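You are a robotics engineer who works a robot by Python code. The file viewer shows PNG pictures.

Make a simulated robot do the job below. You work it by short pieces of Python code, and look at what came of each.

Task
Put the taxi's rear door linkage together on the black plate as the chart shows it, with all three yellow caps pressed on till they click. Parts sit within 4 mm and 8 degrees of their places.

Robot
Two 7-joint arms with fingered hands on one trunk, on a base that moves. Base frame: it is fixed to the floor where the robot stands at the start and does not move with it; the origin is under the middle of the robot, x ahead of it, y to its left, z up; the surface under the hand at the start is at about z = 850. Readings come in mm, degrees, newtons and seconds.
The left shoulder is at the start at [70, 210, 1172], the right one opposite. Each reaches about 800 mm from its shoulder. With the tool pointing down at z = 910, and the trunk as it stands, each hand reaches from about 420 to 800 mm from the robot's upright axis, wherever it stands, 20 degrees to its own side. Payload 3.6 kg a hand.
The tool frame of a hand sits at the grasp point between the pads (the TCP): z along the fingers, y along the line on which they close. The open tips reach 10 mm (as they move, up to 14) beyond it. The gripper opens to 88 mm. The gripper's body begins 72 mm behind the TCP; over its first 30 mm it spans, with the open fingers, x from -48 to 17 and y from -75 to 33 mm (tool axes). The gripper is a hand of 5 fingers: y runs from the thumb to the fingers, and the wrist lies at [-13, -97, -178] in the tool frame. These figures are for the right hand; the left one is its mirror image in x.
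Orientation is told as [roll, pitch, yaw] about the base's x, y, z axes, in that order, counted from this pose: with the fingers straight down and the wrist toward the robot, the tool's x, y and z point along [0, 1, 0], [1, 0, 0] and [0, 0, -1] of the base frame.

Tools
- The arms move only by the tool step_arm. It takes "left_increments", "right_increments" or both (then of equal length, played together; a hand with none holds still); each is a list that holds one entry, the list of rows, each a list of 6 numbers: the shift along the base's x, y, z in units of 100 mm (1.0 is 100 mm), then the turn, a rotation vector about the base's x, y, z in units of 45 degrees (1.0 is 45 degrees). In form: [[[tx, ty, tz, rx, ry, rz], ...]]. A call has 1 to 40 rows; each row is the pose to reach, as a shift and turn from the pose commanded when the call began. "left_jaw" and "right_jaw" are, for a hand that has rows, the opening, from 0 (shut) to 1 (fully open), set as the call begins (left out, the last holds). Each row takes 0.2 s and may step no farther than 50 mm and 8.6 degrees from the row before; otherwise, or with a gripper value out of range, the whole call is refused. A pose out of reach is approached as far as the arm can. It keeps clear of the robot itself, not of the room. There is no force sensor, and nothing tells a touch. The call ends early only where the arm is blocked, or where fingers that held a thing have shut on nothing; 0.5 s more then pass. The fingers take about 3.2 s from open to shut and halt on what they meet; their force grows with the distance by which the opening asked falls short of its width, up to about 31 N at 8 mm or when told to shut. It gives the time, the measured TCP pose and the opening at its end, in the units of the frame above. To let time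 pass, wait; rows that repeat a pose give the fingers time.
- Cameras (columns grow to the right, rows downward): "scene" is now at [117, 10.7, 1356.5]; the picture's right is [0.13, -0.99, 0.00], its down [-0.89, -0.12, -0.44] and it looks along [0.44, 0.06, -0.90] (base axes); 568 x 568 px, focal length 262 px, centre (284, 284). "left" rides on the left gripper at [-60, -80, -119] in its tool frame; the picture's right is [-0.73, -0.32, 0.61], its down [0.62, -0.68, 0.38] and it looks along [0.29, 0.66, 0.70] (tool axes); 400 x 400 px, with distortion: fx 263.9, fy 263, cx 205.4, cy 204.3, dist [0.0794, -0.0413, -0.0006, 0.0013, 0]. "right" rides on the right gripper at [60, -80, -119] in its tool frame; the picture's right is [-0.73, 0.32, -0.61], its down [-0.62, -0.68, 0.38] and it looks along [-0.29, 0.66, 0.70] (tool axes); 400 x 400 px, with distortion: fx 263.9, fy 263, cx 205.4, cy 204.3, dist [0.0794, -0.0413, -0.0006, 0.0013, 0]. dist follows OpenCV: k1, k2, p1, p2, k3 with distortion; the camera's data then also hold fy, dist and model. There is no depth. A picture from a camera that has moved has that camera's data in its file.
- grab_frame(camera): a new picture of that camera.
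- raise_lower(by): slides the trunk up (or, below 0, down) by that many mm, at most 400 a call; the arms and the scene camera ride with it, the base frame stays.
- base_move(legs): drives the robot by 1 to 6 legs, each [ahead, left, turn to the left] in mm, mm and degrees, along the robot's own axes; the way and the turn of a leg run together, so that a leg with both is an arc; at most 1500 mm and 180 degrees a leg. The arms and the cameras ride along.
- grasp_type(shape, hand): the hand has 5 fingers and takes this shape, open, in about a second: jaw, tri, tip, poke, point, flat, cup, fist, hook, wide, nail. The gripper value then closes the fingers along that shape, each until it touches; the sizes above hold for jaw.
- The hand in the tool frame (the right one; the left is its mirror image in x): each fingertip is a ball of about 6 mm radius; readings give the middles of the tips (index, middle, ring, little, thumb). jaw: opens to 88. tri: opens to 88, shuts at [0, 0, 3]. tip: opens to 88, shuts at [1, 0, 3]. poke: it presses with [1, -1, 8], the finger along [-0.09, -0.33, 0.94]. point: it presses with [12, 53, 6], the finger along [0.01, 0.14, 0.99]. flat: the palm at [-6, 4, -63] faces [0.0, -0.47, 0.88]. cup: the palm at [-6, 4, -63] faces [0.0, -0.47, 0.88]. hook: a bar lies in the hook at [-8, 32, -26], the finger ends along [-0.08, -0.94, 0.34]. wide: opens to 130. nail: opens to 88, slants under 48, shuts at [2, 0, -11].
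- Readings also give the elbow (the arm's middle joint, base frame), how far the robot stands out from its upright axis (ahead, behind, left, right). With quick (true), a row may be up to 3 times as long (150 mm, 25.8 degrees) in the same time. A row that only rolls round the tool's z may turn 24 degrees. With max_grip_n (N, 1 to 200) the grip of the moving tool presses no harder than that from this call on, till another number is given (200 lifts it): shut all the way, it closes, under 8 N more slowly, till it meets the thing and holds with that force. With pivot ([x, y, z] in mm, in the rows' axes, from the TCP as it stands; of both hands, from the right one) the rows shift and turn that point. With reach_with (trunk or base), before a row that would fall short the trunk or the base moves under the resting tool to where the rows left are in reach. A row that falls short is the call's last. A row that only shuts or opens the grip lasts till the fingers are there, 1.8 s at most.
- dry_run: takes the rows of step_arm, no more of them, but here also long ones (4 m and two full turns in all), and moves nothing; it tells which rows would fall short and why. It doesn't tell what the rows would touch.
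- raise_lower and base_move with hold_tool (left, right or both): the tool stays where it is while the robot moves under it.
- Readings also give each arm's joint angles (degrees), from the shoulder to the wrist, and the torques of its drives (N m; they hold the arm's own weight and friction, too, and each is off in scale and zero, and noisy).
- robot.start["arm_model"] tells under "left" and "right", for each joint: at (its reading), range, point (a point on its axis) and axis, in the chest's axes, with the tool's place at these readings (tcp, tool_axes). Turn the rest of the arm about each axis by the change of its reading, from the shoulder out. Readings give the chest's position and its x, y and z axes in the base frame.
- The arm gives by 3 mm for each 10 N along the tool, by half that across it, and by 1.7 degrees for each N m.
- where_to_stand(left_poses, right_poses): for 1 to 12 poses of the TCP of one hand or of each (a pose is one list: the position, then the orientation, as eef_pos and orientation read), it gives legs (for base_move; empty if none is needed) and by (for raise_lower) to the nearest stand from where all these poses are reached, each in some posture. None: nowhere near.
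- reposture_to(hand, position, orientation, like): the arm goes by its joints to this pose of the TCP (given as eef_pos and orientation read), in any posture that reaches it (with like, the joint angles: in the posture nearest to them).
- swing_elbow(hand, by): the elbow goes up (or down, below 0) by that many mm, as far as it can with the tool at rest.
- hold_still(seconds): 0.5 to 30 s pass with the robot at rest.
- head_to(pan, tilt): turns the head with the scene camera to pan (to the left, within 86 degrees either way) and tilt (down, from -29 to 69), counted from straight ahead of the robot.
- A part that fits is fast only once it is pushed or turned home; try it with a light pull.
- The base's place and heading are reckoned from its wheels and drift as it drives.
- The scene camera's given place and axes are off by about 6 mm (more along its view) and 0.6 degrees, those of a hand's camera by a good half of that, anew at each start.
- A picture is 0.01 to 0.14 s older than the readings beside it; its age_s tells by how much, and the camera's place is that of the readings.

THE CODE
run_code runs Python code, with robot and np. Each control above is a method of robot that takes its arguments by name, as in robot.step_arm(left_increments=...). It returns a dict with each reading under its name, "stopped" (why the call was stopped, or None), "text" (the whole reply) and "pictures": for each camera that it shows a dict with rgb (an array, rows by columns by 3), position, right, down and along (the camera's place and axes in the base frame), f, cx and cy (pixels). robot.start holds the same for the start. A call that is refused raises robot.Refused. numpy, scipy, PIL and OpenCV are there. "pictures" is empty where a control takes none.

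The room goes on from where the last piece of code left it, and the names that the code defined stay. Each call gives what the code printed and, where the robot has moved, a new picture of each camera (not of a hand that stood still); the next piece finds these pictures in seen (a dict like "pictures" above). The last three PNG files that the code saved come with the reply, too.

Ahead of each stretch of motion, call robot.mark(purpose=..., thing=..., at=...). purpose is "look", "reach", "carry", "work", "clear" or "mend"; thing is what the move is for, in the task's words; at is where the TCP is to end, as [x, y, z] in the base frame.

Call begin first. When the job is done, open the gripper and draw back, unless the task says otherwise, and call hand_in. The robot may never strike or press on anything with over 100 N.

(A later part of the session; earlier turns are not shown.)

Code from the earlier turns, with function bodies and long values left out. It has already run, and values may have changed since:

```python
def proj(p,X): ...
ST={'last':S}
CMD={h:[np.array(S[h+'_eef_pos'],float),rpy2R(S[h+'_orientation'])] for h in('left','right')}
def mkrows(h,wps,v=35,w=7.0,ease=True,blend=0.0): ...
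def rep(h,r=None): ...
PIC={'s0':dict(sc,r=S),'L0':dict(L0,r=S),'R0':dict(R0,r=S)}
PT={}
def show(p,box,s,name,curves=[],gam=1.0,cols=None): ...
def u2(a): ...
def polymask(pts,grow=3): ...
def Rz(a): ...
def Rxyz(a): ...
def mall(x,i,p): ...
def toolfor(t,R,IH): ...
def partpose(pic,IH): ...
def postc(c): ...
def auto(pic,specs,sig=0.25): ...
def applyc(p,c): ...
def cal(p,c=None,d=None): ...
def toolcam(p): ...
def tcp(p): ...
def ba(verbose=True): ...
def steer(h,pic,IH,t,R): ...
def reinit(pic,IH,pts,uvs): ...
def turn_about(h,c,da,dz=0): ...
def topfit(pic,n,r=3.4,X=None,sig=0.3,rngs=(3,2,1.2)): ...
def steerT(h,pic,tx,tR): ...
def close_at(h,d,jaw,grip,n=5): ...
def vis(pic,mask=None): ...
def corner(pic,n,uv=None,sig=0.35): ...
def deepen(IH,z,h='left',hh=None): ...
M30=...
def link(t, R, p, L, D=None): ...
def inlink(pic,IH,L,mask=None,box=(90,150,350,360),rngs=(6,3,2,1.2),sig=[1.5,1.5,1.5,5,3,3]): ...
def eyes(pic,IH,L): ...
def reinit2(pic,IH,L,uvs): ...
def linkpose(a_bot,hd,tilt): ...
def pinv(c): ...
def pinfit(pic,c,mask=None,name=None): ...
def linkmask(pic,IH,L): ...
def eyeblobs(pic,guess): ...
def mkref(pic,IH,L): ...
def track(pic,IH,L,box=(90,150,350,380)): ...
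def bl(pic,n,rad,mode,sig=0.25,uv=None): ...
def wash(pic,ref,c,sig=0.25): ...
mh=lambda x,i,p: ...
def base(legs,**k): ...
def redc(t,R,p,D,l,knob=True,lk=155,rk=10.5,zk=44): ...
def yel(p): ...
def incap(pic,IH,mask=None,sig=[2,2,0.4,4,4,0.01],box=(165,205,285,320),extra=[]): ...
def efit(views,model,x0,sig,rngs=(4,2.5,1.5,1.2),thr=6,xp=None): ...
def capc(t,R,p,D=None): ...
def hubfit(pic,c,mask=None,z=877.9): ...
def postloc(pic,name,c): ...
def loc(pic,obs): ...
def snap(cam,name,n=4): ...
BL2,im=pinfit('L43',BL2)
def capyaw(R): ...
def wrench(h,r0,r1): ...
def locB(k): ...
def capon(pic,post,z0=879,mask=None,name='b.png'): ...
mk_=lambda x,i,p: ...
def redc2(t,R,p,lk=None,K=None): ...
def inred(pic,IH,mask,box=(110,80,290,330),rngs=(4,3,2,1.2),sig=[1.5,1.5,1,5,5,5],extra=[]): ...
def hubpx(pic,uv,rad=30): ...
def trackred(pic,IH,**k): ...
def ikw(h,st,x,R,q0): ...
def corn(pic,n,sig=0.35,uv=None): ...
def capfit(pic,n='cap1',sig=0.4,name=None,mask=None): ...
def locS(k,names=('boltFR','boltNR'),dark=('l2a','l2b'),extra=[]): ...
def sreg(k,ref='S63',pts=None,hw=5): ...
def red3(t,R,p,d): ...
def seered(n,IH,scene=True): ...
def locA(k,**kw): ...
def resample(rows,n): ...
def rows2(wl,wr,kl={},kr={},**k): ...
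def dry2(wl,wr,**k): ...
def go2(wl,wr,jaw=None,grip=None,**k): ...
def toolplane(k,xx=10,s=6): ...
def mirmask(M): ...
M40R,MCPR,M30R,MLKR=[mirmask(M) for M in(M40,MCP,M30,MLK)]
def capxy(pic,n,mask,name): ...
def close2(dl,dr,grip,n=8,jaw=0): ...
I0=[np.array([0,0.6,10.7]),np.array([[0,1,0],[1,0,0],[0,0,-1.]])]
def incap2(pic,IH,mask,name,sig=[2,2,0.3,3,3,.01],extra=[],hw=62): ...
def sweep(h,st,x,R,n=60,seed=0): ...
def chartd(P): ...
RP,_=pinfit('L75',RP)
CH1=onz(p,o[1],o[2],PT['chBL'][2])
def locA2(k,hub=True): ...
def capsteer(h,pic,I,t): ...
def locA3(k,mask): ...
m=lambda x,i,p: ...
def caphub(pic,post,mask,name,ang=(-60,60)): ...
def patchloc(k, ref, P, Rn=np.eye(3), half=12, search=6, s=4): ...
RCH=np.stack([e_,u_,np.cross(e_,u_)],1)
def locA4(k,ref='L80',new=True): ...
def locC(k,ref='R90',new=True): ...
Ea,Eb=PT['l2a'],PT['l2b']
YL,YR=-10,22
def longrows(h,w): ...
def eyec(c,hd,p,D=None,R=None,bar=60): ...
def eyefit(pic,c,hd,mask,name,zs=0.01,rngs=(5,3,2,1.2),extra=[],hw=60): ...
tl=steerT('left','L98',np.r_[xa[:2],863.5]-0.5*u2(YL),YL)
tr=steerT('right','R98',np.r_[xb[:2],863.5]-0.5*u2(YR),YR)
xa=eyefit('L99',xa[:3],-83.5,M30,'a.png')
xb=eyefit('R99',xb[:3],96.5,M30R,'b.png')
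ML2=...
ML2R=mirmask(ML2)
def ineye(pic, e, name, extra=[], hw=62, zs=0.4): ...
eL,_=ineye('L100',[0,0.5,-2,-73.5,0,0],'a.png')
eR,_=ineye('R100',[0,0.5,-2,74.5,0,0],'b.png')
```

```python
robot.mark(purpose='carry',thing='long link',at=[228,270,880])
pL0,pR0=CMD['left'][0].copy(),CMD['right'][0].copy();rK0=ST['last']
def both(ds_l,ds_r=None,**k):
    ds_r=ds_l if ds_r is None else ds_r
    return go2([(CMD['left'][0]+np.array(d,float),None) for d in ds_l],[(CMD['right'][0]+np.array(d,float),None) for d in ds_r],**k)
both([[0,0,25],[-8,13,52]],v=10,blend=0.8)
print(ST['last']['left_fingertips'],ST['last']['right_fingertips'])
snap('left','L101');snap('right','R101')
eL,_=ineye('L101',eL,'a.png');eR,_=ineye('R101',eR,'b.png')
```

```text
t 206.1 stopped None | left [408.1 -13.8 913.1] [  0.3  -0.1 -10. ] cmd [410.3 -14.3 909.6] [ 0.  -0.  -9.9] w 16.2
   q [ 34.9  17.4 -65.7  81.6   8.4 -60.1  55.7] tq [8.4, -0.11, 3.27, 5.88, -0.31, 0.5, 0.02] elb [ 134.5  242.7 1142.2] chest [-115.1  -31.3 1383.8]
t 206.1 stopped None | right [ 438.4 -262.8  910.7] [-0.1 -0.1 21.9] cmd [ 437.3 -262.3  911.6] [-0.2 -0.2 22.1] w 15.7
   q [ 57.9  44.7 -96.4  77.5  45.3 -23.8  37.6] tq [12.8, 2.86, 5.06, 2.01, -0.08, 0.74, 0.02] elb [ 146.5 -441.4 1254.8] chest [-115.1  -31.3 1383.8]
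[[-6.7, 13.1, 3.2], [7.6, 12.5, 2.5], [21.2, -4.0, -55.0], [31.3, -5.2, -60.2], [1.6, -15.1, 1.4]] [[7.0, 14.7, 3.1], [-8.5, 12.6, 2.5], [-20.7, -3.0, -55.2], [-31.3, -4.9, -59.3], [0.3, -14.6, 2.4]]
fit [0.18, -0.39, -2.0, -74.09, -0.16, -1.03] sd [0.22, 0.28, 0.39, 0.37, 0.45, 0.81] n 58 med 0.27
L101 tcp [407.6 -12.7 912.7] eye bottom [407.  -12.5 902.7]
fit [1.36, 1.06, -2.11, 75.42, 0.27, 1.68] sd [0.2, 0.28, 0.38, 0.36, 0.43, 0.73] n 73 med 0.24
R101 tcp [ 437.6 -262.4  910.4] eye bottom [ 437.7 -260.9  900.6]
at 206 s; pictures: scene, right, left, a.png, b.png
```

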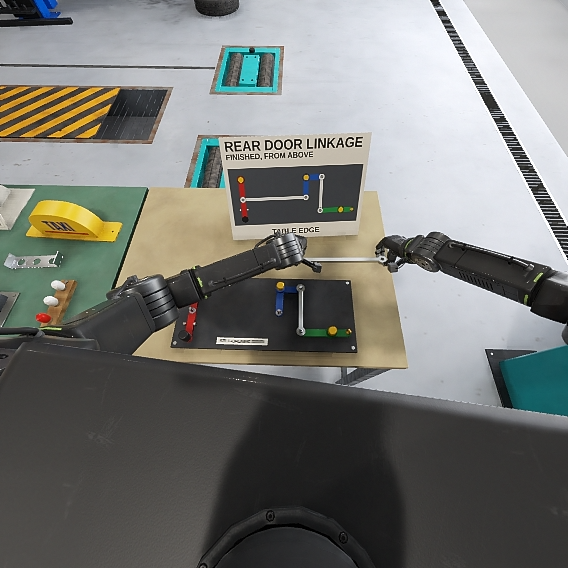

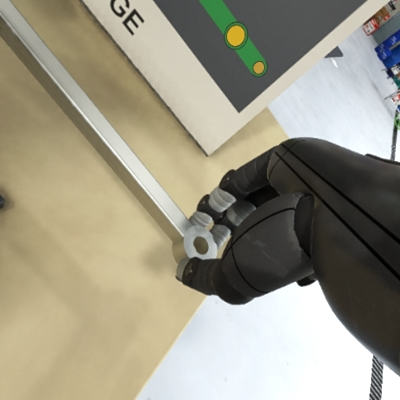

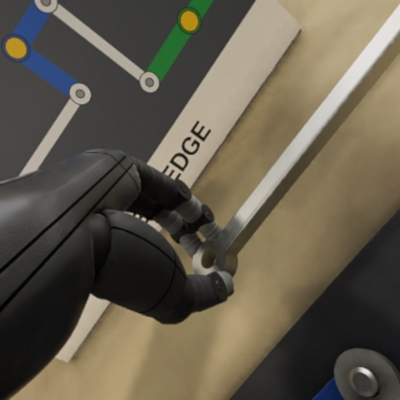

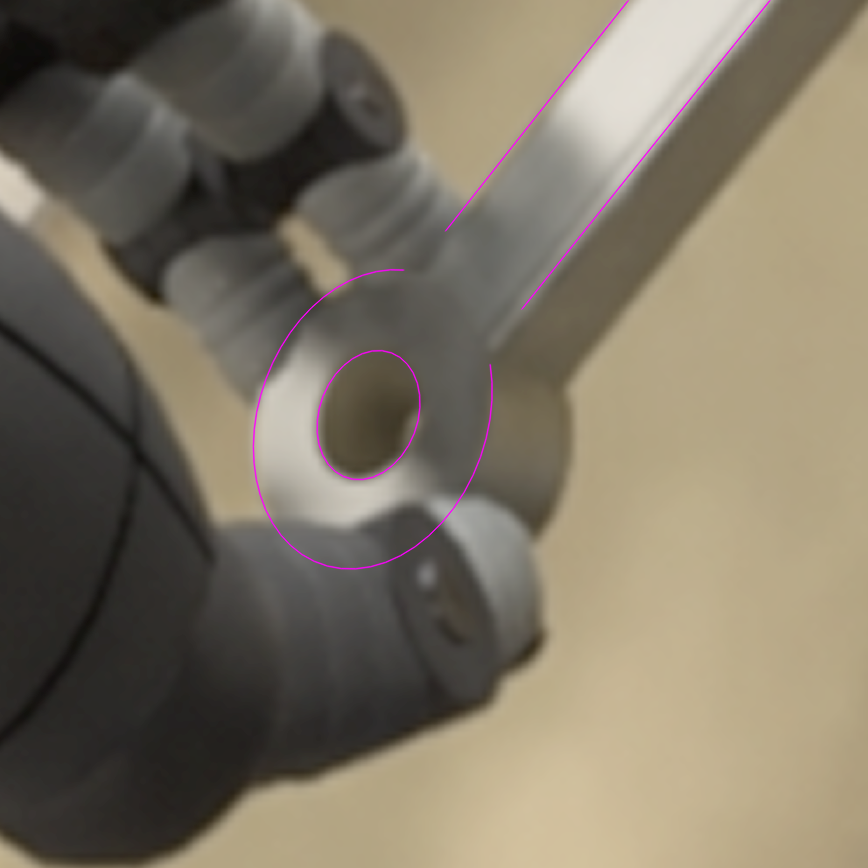

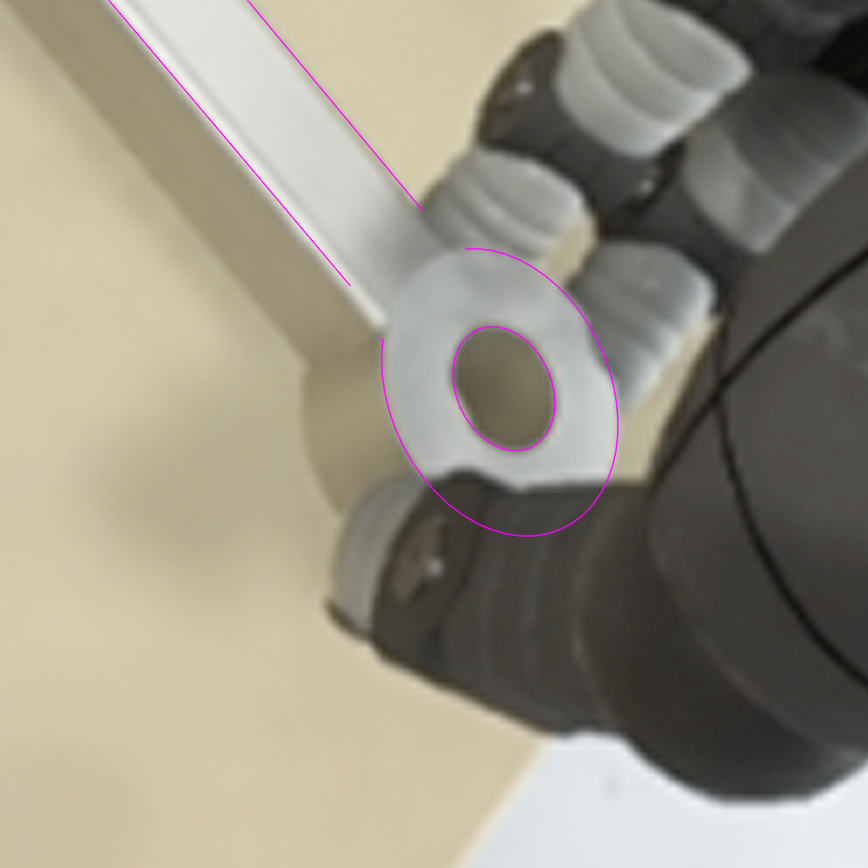

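```python
dL=pL0+[-186.9+10,296.7-5,59]-CMD['left'][0];dR=pR0+[-191.9+10,296.1-5,60]-CMD['right'][0]
wl=[(CMD['left'][0]+dL*s+[0,0,z],None) for s,z in((0.12,13),(0.85,9),(1,0))];wr=[(CMD['right'][0]+dR*s+[0,0,z],None) for s,z in((0.12,14),(0.85,9),(1,0))]
# one common time law for both hands
rowsL,pl_,Rl_=mkrows('left',wl,v=20,blend=1.0);rowsL=np.array(rowsL);fr=rowsL[:,1]/rowsL[-1,1];rowsR=rowsL.copy();rowsR[:,:3]+=fr[:,None]*(dR-dL)/100
o=robot.dry_run(left_increments=[rowsL.tolist()],right_increments=[rowsR.tolist()]);print(len(rowsL),o['text'][:200])
if o['text'].startswith('every row'):
    r=robot.step_arm(left_increments=[rowsL.tolist()],right_increments=[rowsR.tolist()]);ST['last']=r
    CMD['left'][0]=CMD['left'][0]+dL;CMD['right'][0]=CMD['right'][0]+dR;rep('left');rep('right');print(r['left_fingertips'],r['right_fingertips'])
    snap('left','L102');snap('right','R102');snap('scene','S102')
    eL,_=ineye('L102',eL,'a.png',extra=pinv(RP));eR,_=ineye('R102',eR,'b.png',extra=pinv(BL2));vis('L102',ML2);vis('R102',ML2R)
```

```text
19 every row is in reach
left fingertips at the last pose, as now bent (base frame): [[251.0, 256.0, 918.0], [254.0, 270.0, 918.0], [239.0, 286.0, 976.0], [240.0, 296.0, 981.0], [225.0, 268.0, 919.0]]
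ri
t 210.3 stopped None | left [239.7 267.2 921.1] [ 0.2 -0.1 -9.9] cmd [241.4 264.4 916.6] [ 0.  -0.  -9.9] w 15.4
   q [  4.5  73.1 -56.5 117.3   1.2 -36.2  72.5] tq [3.24, 8.28, 3.53, 5.25, -0.16, 0.72, 0.07] elb [ -14.3  468.  1272.6] chest [-116.8  -28.5 1382.8]
t 210.3 stopped None | right [263.5  18.5 920.2] [-0.2 -0.1 21.9] cmd [263.4  15.8 919.6] [-0.2 -0.2 22.1] w 16.4
   q [ 39.2  18.9 -91.  102.2   3.8 -69.9  72. ] tq [8.51, -4.09, 4.0, 5.02, -0.58, 0.84, 0.11] elb [ 134.2 -311.9 1150. ] chest [-116.8  -28.5 1382.8]
[[-6.7, 13.1, 3.2], [8.2, 12.6, 3.7], [21.2, -4.0, -55.0], [31.3, -5.2, -60.2], [1.6, -15.1, 1.4]] [[8.4, 13.9, 3.0], [-8.5, 12.6, 2.5], [-20.7, -3.0, -55.2], [-31.3, -4.9, -59.3], [0.3, -14.6, 2.4]]
fit [0.59, -0.67, -1.98, -75.48, -0.41, -1.41] sd [0.21, 0.28, 0.39, 0.35, 0.44, 0.76] n 60 med 0.17
L102 tcp [238.4 266.7 920. ] eye bottom [237.6 267.3 909.9]
fit [0.84, 0.5, -2.17, 74.23, 0.14, 1.61] sd [0.2, 0.28, 0.38, 0.37, 0.44, 0.7] n 72 med 0.15
R102 tcp [261.3  18.1 920.2] eye bottom [261.2  19.  910.4]
cBL (np.float64(155.4), np.float64(75.5)); cap1 (np.float64(145.4), np.float64(125.8)); cap3 (np.float64(116.8), np.float64(104.3)); chBL (np.float64(182.0), np.float64(109.6)); chk (np.float64(157.5), np.float64(42.2)); chr (np.float64(114.0), np.float64(5.5)); l1b (np.float64(165.1), np.float64(392.6)); st1 (np.float64(285.7), np.float64(364.7)); st2 (np.float64(320.9), np.float64(325.1)); 
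cBL (np.float64(228.8), np.float64(30.8)); cap1 (np.float64(191.6), np.float64(14.8)); cap3 (np.float64(236.7), np.float64(14.7)); chBL (np.float64(192.2), np.float64(52.5)); chbl (np.float64(384.9), np.float64(129.0)); chk (np.float64(257.2), np.float64(42.2)); plFR (np.float64(337.7), np.float64(359.0)); boltFR (np.float64(333.3), np.float64(360.8)); l2b (np.float64(393.7), np.float64(383.3)); pinBL (np.float64(154.2), np.float64(265.2));
at 210 s; pictures: scene, right, left, a.png, b.png
```

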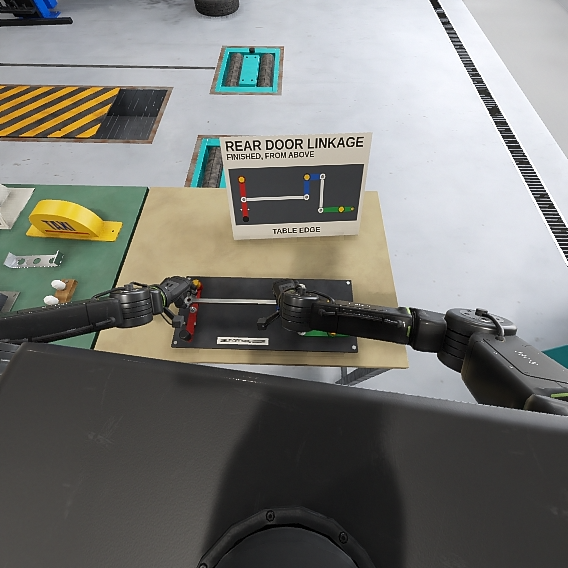

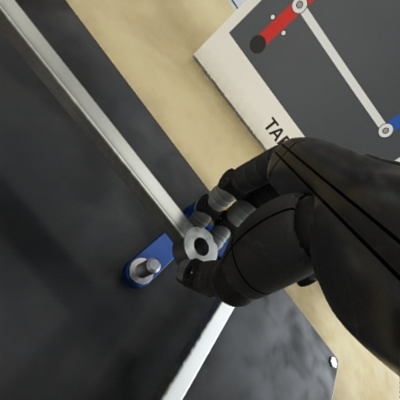

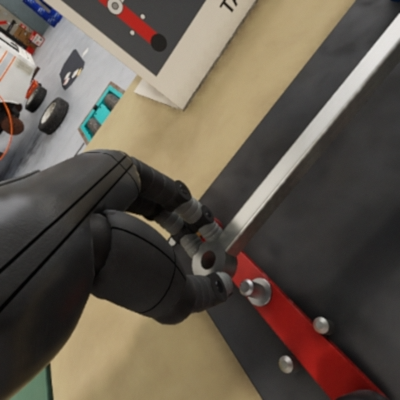

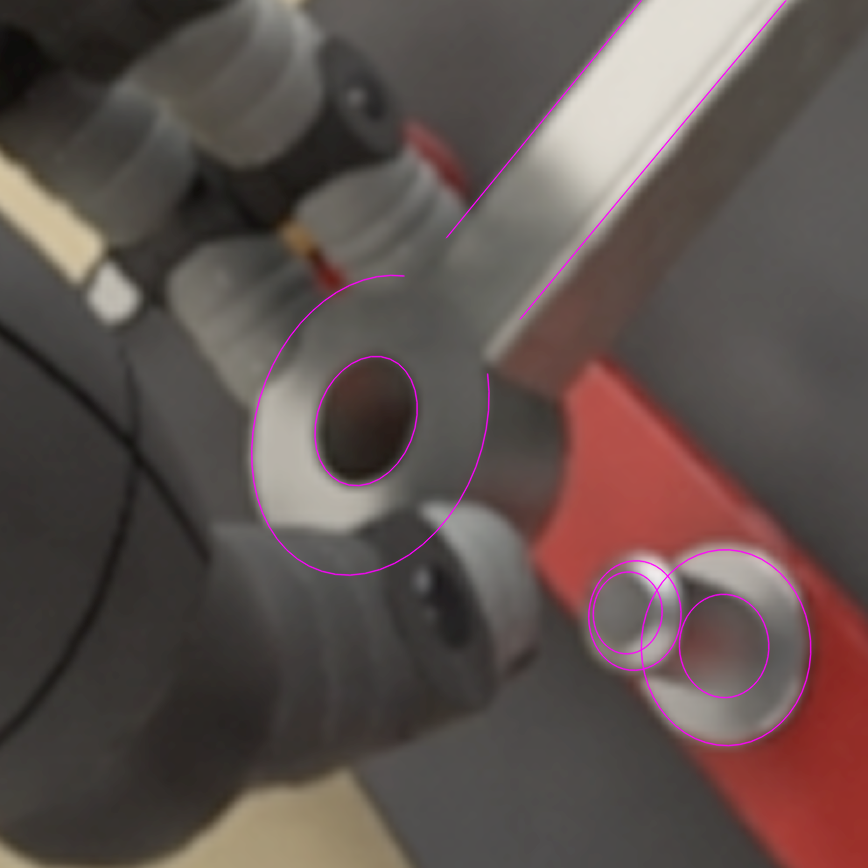

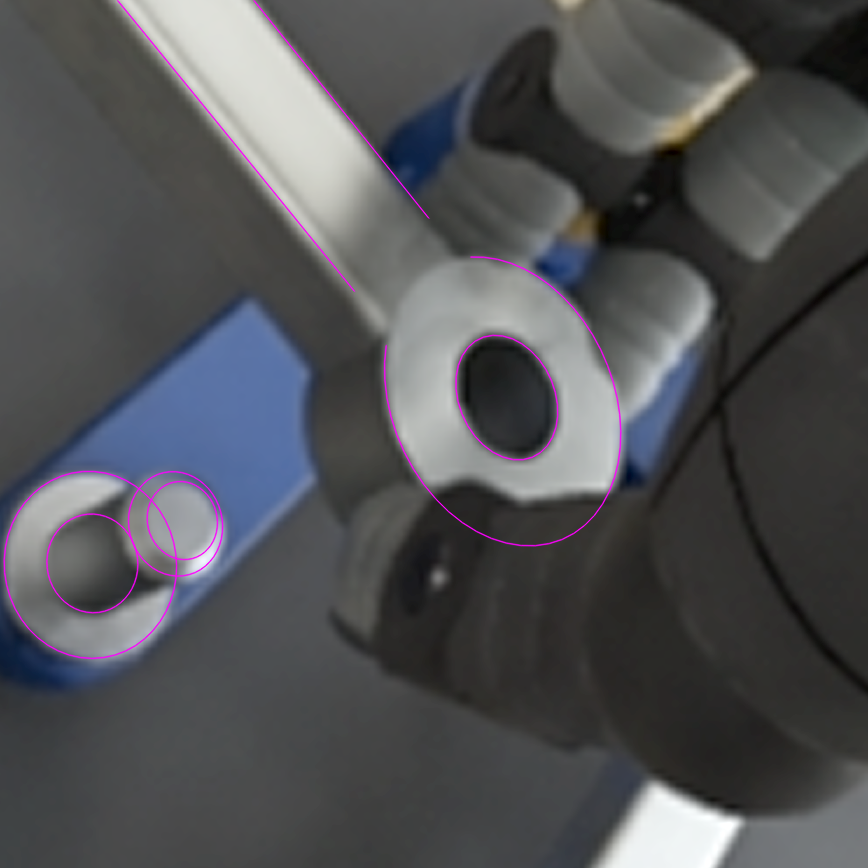

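```python
k='L102';c,_=pinfit(k,RP);loc(k,wash(k,RP,c,0.3)+bl(k,'st1',13,'b',0.7)+bl(k,'st2',11,'b',0.9)+corn(k,'chBL',0.5));RP2,_=pinfit(k,RP,name='a.png')
k='R102';c,_=pinfit(k,BL2);loc(k,wash(k,BL2,c,0.7)+bl(k,'boltFR',8,'b',0.5)+corn(k,'chBL',0.5));BL3,_=pinfit(k,BL2,name='b.png')
print(RP2,BL3,np.linalg.norm(RP2-BL3))
_,bL=ineye('L102',eL,None);_,bR=ineye('R102',eR,None);print(np.linalg.norm(bL-bR))
```

```text
fit [229.03, 270.5, 9.09] sd [0.09, 0.08, 0.08] n 53 med 0.23
chBL [182.3 109.6] [ 0.3 -0. ]
shift [-1.44, -0.49, -0.09] rot [0.0, -0.02, -0.04] res [[0.3, 0.1], [-0.6, 0.1], [-0.4, -0.4], [-0.3, -0.1]]
fit [228.59, 270.48, 9.08] sd [0.09, 0.08, 0.08] n 53 med 0.23
fit [251.48, 23.39, 8.92] sd [0.1, 0.07, 0.08] n 56 med 0.14
boltFR BAD
chBL [192.6  54.3] [0.4 1.7]
shift [-1.3, -0.44, 0.29] rot [0.16, -0.02, -0.05] res [[0.2, 0.4], [-0.1, -0.5]]
fit [251.61, 23.79, 8.94] sd [0.1, 0.07, 0.08] n 55 med 0.15
[228.6 270.5 887.1] [251.6  23.8 887.1] 247.75649989652302
fit [0.58, -0.68, -1.98, -75.67, -0.65, -1.45] sd [0.21, 0.28, 0.39, 0.35, 0.44, 0.75] n 61 med 0.18
L102 tcp [237.9 266.7 919.9] eye bottom [237.1 267.3 909.9]
fit [0.86, 0.46, -2.22, 74.27, 0.07, 1.61] sd [0.2, 0.28, 0.38, 0.36, 0.44, 0.7] n 72 med 0.15
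R102 tcp [261.2  18.6 920.6] eye bottom [261.   19.5 910.8]
248.97531763779037
at 210 s; pictures: a.png, b.png
```

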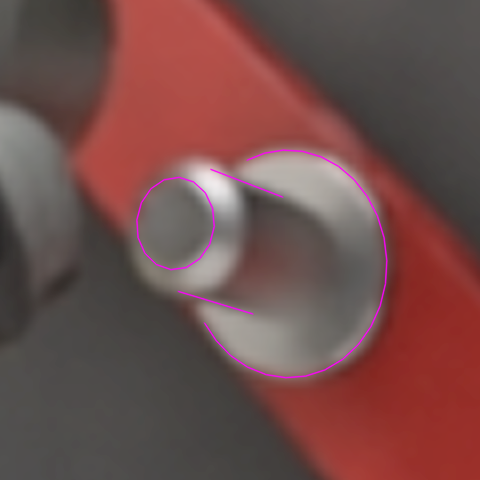

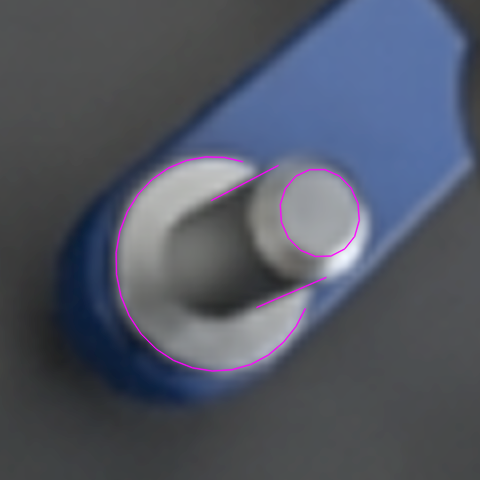

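```python
def rigid(dl,dr,ax=u2(95.3),w=0.5):
    # keep the hands' spacing: same shift along the link for both (w = weight of the right hand's wish)
    dl=np.array(dl,float);dr=np.array(dr,float);m=(1-w)*(dl@ax)+w*(dr@ax);return dl+(m-dl@ax)*ax,dr+(m-dr@ax)*ax
def seelink(n):
    global eL,eR
    kl,kr='L%d'%n,'R%d'%n;snap('left',kl);snap('right',kr)
    obs=[(PT[s],*patchloc(kl,'L102',PT[s],half=5.5,search=4),0.5) for s in('st1','st2')]+[(PT['chk'],*patchloc(kl,'L102',PT['chk'],RCH,18,10,2),0.3),(CH1,*patchloc(kl,'L102',CH1,RCH,14,10,2),0.4)]
    loc(kl,obs)
    obs=[(PT['boltFR'],*patchloc(kr,'R102',PT['boltFR'],half=8,search=5),0.5),(CH1,*patchloc(kr,'R102',CH1,RCH,14,10,2),0.4),(PT['chk'],*patchloc(kr,'R102',PT['chk'],RCH,18,10,2),0.3),(PT['chbl'],*patchloc(kr,'R102',PT['chbl'],RCH,12,8,2),0.3)]
    loc(kr,obs)
    eL,bL=ineye(kl,eL,'a.png',extra=pinv(RP2));eR,bR=ineye(kr,eR,'b.png',extra=pinv(BL3))
    print('left off',bL-RP2,'right off',bR-BL3);return bL,bR
dl,dr=rigid(RP2+[0,0,7]-bL,BL3+[0,-0.2,3.5]-bR,w=1);print(dl,dr)
both([dl*[1,1,0.6],dl],[dr*[1,1,0.6],dr],v=6,blend=0.5)
bL,bR=seelink(103)
```

```text
[ -8.6   4.2 -15.8] [ -9.4   4.1 -20.2]
t 211.8 stopped None | left [230.9 271.5 904.4] [  0.2  -0.1 -10. ] cmd [232.8 268.6 900.8] [ 0.  -0.  -9.9] w 15.4
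   q [  1.8  72.1 -56.1 115.   -3.  -34.3  74.9] tq [3.51, 7.94, 3.17, 4.69, -0.21, 0.63, 0.07] elb [ -20.9  462.7 1266.3] chest [-115.2  -27.5 1385.1]
t 211.8 stopped None | right [252.   22.3 901.1] [-0.2  0.  21.9] cmd [254.   19.9 899.4] [-0.2 -0.2 22.1] w 16.4
   q [ 37.7  17.7 -92.9  99.3   1.2 -68.1  74.1] tq [8.21, -3.98, 4.1, 4.96, -0.52, 0.8, 0.03] elb [ 126.  -310.8 1146.2] chest [-115.2  -27.5 1385.1]
patch [187. 282. 872.] [1.01, 0.72] 0.98
patch [190. 252. 872.] [0.74, 0.64] 0.95
patch [535. 167. 916.] [-0.84, 0.33] 1.0
patch [493. 208. 855.] [-0.74, 0.5] 0.99
shift [-1.79, -0.98, -0.02] rot [0.02, 0.05, -0.02] res [[0.3, 0.2], [-0.1, -0.2], [0.0, -0.0], [-0.0, -0.0]]
patch [ 372. -171.  863.] [1.56, -1.02] 0.98
patch [493. 208. 855.] [1.93, -0.67] 0.99
patch [535. 167. 916.] [1.7, -0.95] 1.0
patch [598. -18. 969.] [-0.42, 0.08] 0.52
shift [-2.4, -0.12, 0.44] rot [0.14, -0.05, 0.12] res [[0.1, 0.2], [-0.1, -0.2], [-0.1, -0.4], [0.0, 0.8]]
fit [0.23, -0.74, -2.0, -76.19, -0.51, -1.24] sd [0.21, 0.27, 0.38, 0.35, 0.44, 0.76] n 63 med 0.20
L103 tcp [228.4 271.1 904.7] eye bottom [227.5 271.4 894.7]
fit [0.82, 0.55, -2.2, 73.62, -0.05, 1.41] sd [0.2, 0.28, 0.38, 0.37, 0.44, 0.71] n 71 med 0.18
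R103 tcp [251.4  22.  901.2] eye bottom [251.4  22.9 891.4]
left off [-1.1  0.9  7.6] right off [-0.2 -0.9  4.3]
at 212 s; pictures: scene, right, left, a.png, b.png
```

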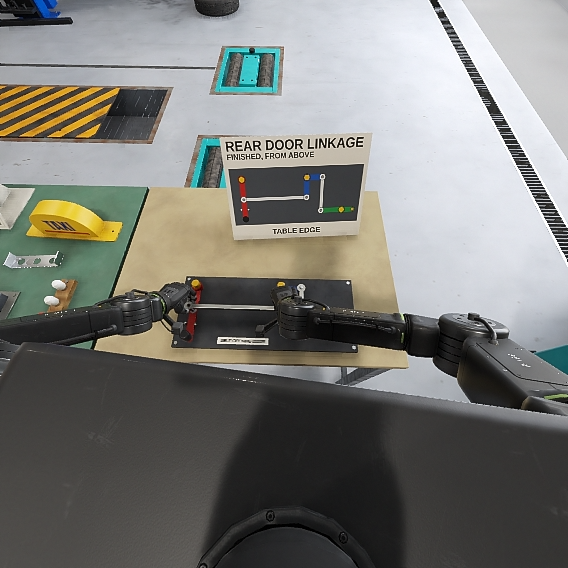

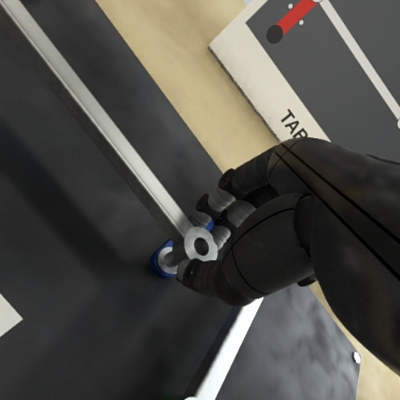

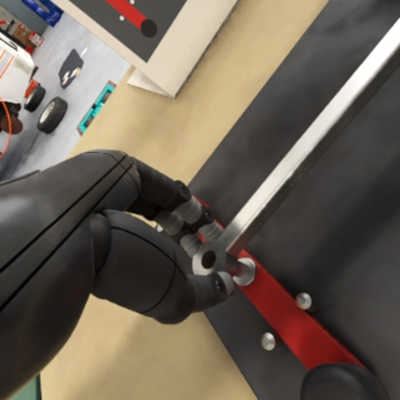

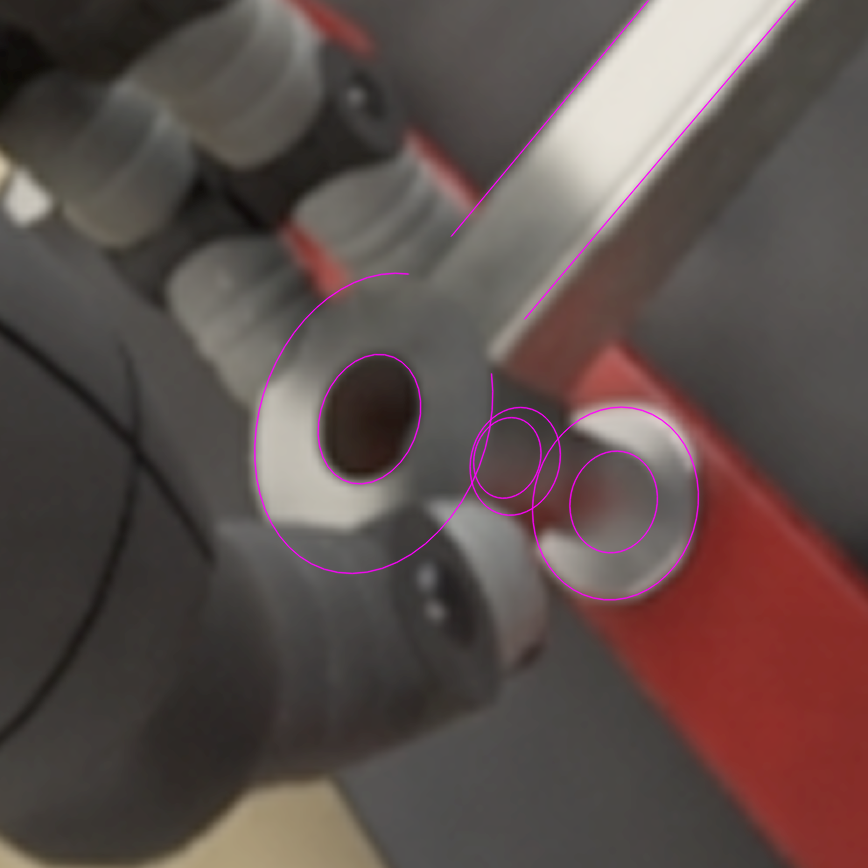

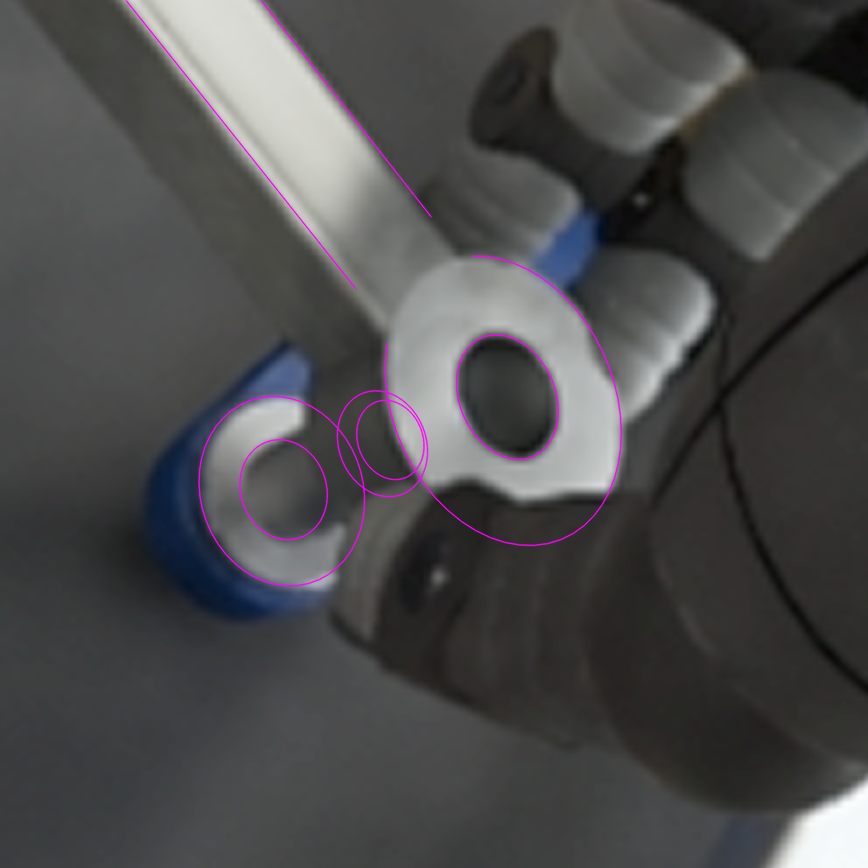

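```python
dl,dr=rigid(RP2+[0,0,1]-bL,BL3+[0,-0.2,-3.2]-bR,w=1);print(dl,dr);r0=ST['last']
both([dl*[1,1,0.3],dl],[dr*[1,1,0.3],dr],v=2.2,ease=False);wrench('left',r0,ST['last']);wrench('right',r0,ST['last'])
bL,bR=seelink(104)
```

```text
[ 0.9  0.7 -6.6] [ 0.2  0.7 -7.5]
t 213.9 stopped None | left [231.8 270.3 897.9] [  0.2  -0.1 -10. ] cmd [233.7 269.3 894.2] [ 0.  -0.  -9.9] w 15.3
   q [  1.9  70.8 -56.3 113.5  -3.2 -33.9  74.4] tq [3.34, 9.44, 3.51, 4.12, -0.29, 0.24, 0.08] elb [ -23.4  459.  1261. ] chest [-115.5  -27.5 1385.1]
t 213.9 stopped None | right [252.3  20.7 893.1] [-0.2 -0.1 21.9] cmd [254.2  20.5 891.9] [-0.2 -0.2 22.1] w 15.4
   q [ 37.   17.8 -93.   97.7   0.4 -66.5  74.4] tq [8.84, -1.54, 3.93, 4.47, -0.57, 0.28, -0.05] elb [ 122.7 -307.  1141. ] chest [-115.5  -27.5 1385.1]
force on hand [ 1.2 -2.3 -2.3]
force on hand [-0.   3.1 -0.7]
patch [187. 282. 872.] [-0.21, -0.08] 0.97
patch [190. 252. 872.] [-0.24, 0.18] 0.98
patch [535. 167. 916.] [-0.84, -0.99] 1.0
patch [493. 208. 855.] [-1.15, -0.63] 0.98
shift [-1.18, -0.56, 0.36] rot [0.12, -0.01, 0.03] res [[-0.1, 0.2], [0.0, -0.1], [-0.1, -0.0], [0.2, -0.2]]
patch [ 372. -171.  863.] [1.18, 0.2] 0.93
patch [493. 208. 855.] [-0.15, 0.15] 0.99
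patch [535. 167. 916.] [-0.3, -0.09] 1.0
patch [598. -18. 969.] [-8.03, 8.09] 0.18
shift [-1.53, -0.72, 0.14] rot [-0.02, -0.02, 0.07] res [[0.1, 0.3], [-0.0, 0.0], [0.1, -0.1], [-3.1, 9.0]]
fit [-0.19, -0.76, -2.04, -76.78, -0.38, -1.24] sd [0.21, 0.27, 0.38, 0.34, 0.43, 0.67] n 67 med 0.17
L104 tcp [229.9 270.5 897. ] eye bottom [228.9 270.4 887. ]
fit [2.09, 0.15, -2.14, 73.23, -0.45, 1.96] sd [0.2, 0.28, 0.38, 0.35, 0.42, 0.61] n 79 med 0.17
R104 tcp [252.1  21.  892.3] eye bottom [251.   23.  882.4]
left off [ 0.4 -0.1 -0.1] right off [-0.6 -0.8 -4.7]
at 214 s; pictures: scene, right, left, a.png, b.png
```

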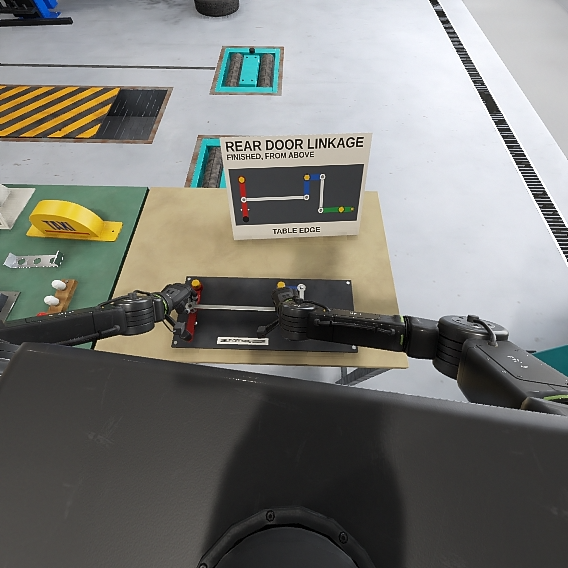

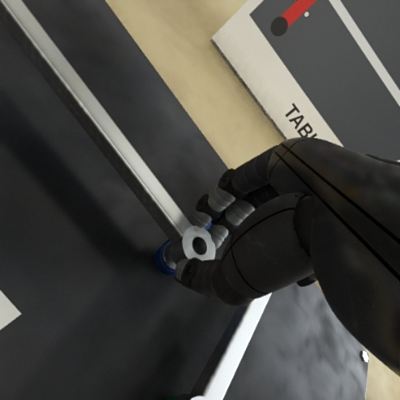

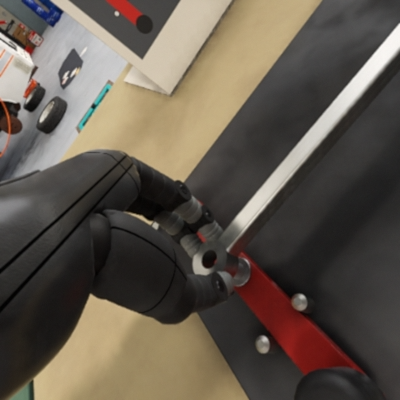

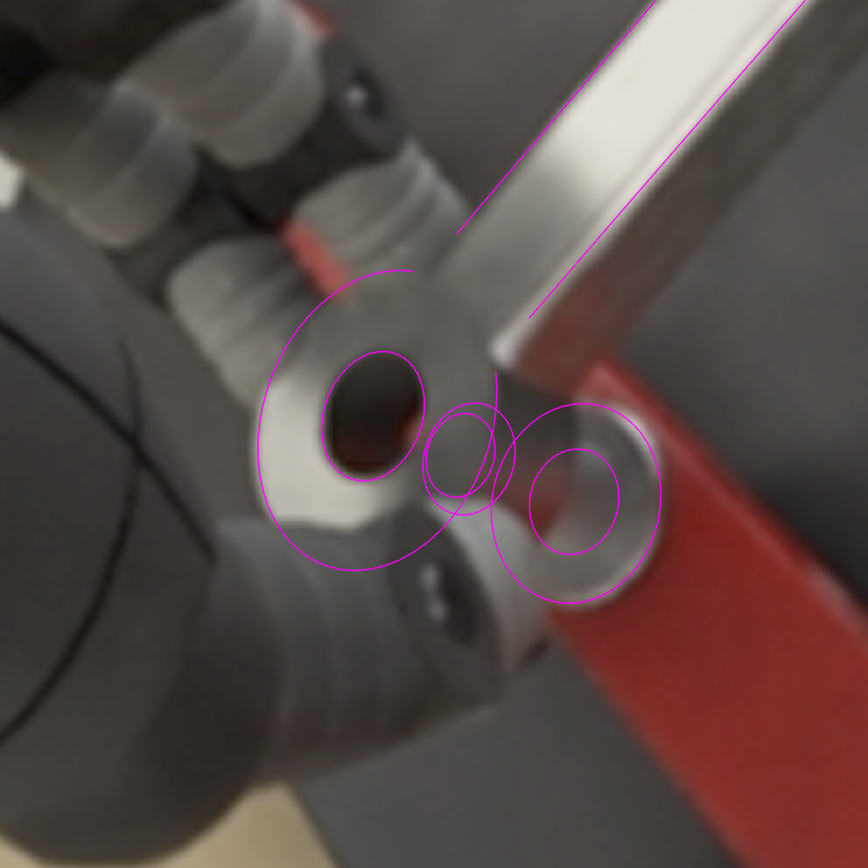

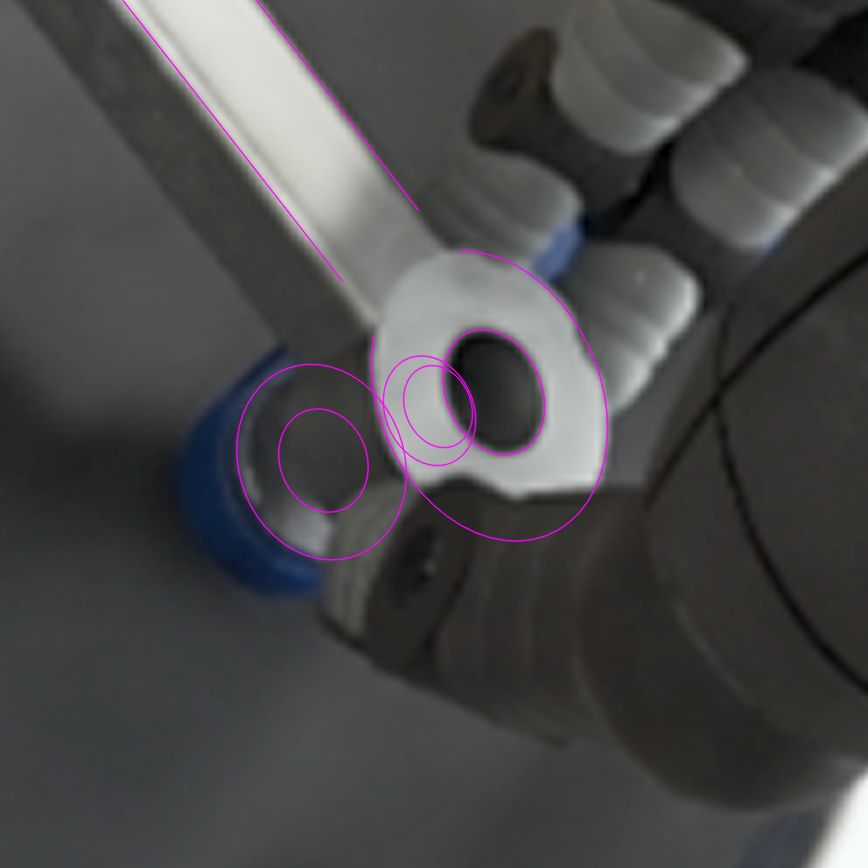

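```python
both([[-0.3,0,-7.5]],[[0.3,0.6,-3.0]],v=2.0,ease=False);wrench('left',r0,ST['last']);wrench('right',r0,ST['last'])
bL,bR=seelink(105)
```

```text
t 215.0 stopped None | left [231.2 271.5 891.6] [  0.2  -0.1 -10. ] cmd [233.4 269.3 886.7] [ 0.  -0.  -9.9] w 15.3
   q [  1.5  69.7 -56.3 112.1  -4.  -33.3  74.5] tq [2.89, 7.9, 3.36, 4.39, -0.35, 0.58, 0.18] elb [ -21.7  458.8 1256.7] chest [-115.6  -27.6 1385.1]
t 215.0 stopped None | right [254.6  21.3 889.6] [-0.2  0.  21.9] cmd [254.5  21.1 888.9] [-0.2 -0.2 22.1] w 15.3
   q [ 36.9  17.5 -92.9  97.    0.4 -66.1  74.3] tq [8.95, -3.96, 4.25, 4.67, -0.65, 0.77, 0.03] elb [ 126.  -309.1 1143.7] chest [-115.6  -27.6 1385.1]
force on hand [-1.2  0.1  1.3]
force on hand [-1.  -0.1  0.3]
patch [187. 282. 872.] [0.15, -0.05] 0.97
patch [190. 252. 872.] [0.14, -0.02] 0.96
patch [535. 167. 916.] [0.16, -0.26] 1.0
patch [493. 208. 855.] [0.3, 0.02] 0.98
shift [-1.19, -0.48, 0.04] rot [-0.0, -0.02, -0.03] res [[-0.0, 0.0], [0.0, -0.0], [-0.0, -0.1], [0.0, 0.2]]
patch [ 372. -171.  863.] [-0.88, 0.28] 0.91
patch [493. 208. 855.] [1.38, -1.06] 0.99
patch [535. 167. 916.] [1.4, -1.44] 1.0
patch [598. -18. 969.] [-2.25, -7.86] 0.25
shift [-1.68, 0.07, 0.31] rot [0.15, 0.11, -0.06] res [[-0.2, 0.3], [-0.0, 0.1], [0.0, -0.0], [6.1, -1.3]]
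fit [0.01, -0.96, -2.07, -75.85, -0.59, -0.93] sd [0.21, 0.27, 0.38, 0.35, 0.44, 0.74] n 64 med 0.19
L105 tcp [229.3 270.3 890.6] eye bottom [228.2 270.3 880.7]
fit [1.94, -0.14, -2.2, 74.33, -0.38, 1.4] sd [0.2, 0.27, 0.38, 0.35, 0.42, 0.62] n 79 med 0.17
R105 tcp [253.2  20.8 889.8] eye bottom [252.   22.6 880. ]
left off [-0.4 -0.1 -6.4] right off [ 0.4 -1.2 -7.1]
at 215 s; pictures: scene, left, a.png, b.png
```

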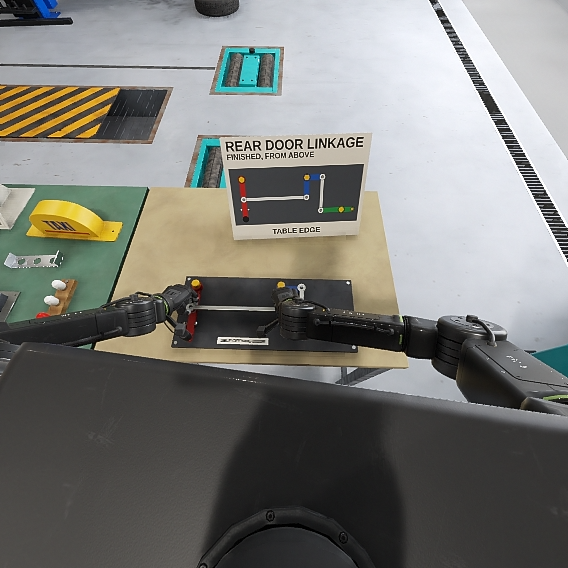

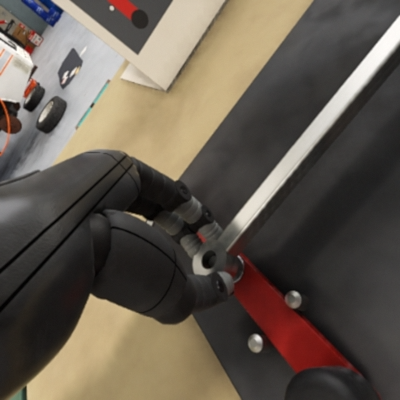

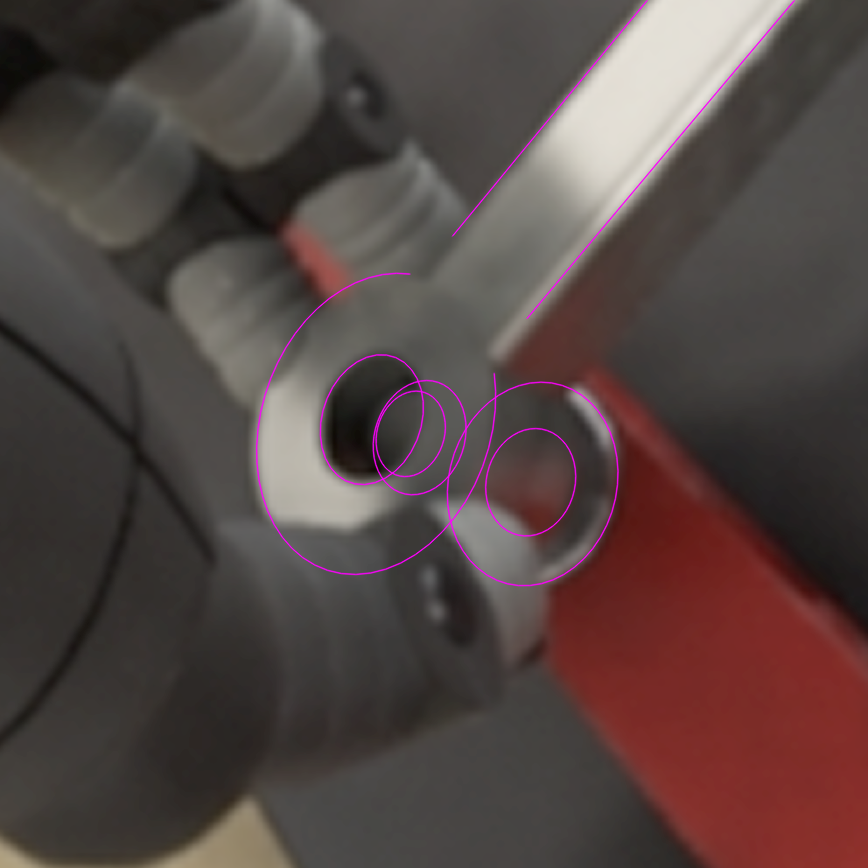

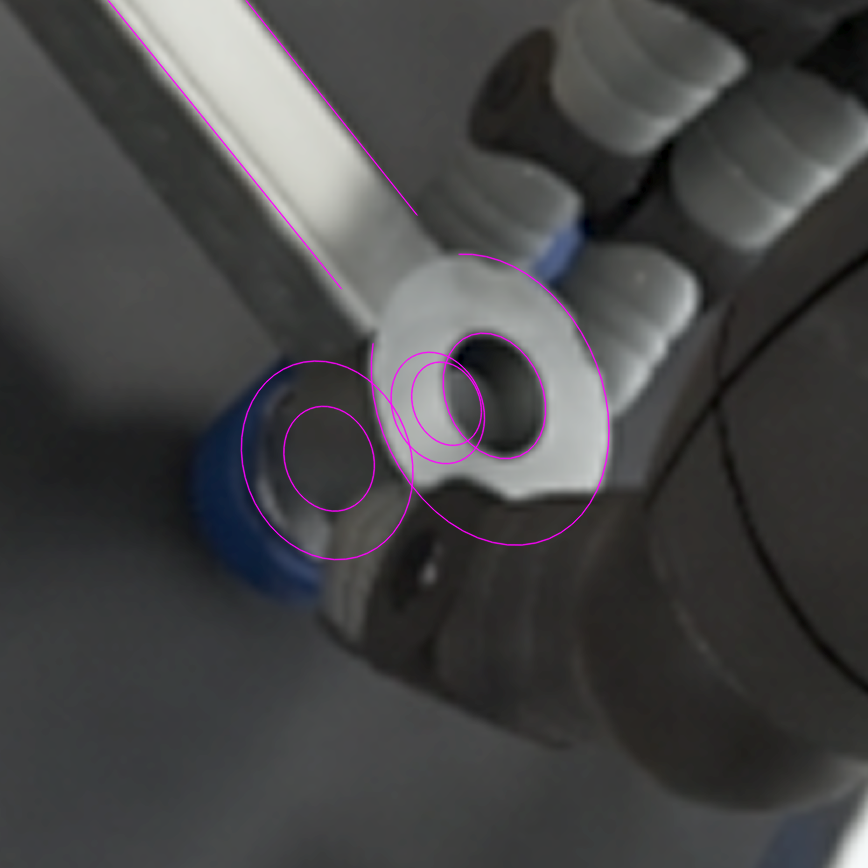

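```python
both([[0,0.3,-12]],[[-0.2,0.5,-11]],v=2.5,ease=False);wrench('left',r0,ST['last']);wrench('right',r0,ST['last'])
bL,bR=seelink(106)
```

```text
t 216.4 stopped None | left [231.3 270.2 881.2] [  0.2  -0.2 -10. ] cmd [233.4 269.6 874.7] [ 0.  -0.  -9.9] w 15.1
   q [  3.2  68.6 -58.6 109.9  -5.9 -32.4  76.2] tq [2.25, 7.63, 1.84, 2.95, -0.04, 0.47, 0.14] elb [ -22.2  455.2 1251.9] chest [-117.7  -28.4 1383.3]
t 216.4 stopped None | right [254.3  22.3 880.2] [-0.2 -0.2 21.9] cmd [254.3  21.6 877.9] [-0.2 -0.2 22.1] w 15.3
   q [ 36.2  16.9 -93.   94.9  -0.5 -64.6  74.6] tq [6.88, -3.65, 3.11, 4.18, -0.26, 0.69, 0.06] elb [ 123.  -303.6 1139.9] chest [-117.7  -28.4 1383.3]
force on hand [-1.9  0.3  7.8]
force on hand [ 0.1 -0.3  3.5]
patch [187. 282. 872.] [0.77, -0.01] 0.98
patch [190. 252. 872.] [0.73, 0.22] 0.96
patch [535. 167. 916.] [-0.54, -0.47] 0.88
patch [493. 208. 855.] [-0.63, 0.11] 0.97
shift [-1.93, -0.6, 0.24] rot [0.06, 0.0, -0.01] res [[-0.1, 0.2], [0.1, -0.1], [-0.1, -0.1], [0.2, -0.0]]
patch [ 372. -171.  863.] [-4.28, -2.6] 0.39
patch [493. 208. 855.] [1.23, -1.36] 0.98
patch [535. 167. 916.] [1.2, -1.72] 1.0
patch [598. -18. 969.] [0.93, -7.43] 0.24
shift [0.05, 0.25, -0.12] rot [0.23, 0.04, 0.02] res [[-0.4, -3.2], [-0.1, 0.2], [0.2, 0.0], [5.3, -3.0]]
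fit [0.29, -1.08, -2.11, -75.8, -0.88, -0.32] sd [0.22, 0.3, 0.39, 0.36, 0.46, 0.78] n 52 med 0.24
L106 tcp [230.1 270.7 879.6] eye bottom [229.1 271.  869.7]
fit [2.02, -0.21, -2.28, 74.25, -0.37, 0.17] sd [0.2, 0.29, 0.38, 0.37, 0.43, 0.68] n 71 med 0.28
R106 tcp [254.9  21.5 879.4] eye bottom [254.   23.4 869.6]
left off [  0.5   0.5 -17.4] right off [  2.3  -0.4 -17.5]
at 216 s; pictures: scene, right, left, a.png, b.png
```

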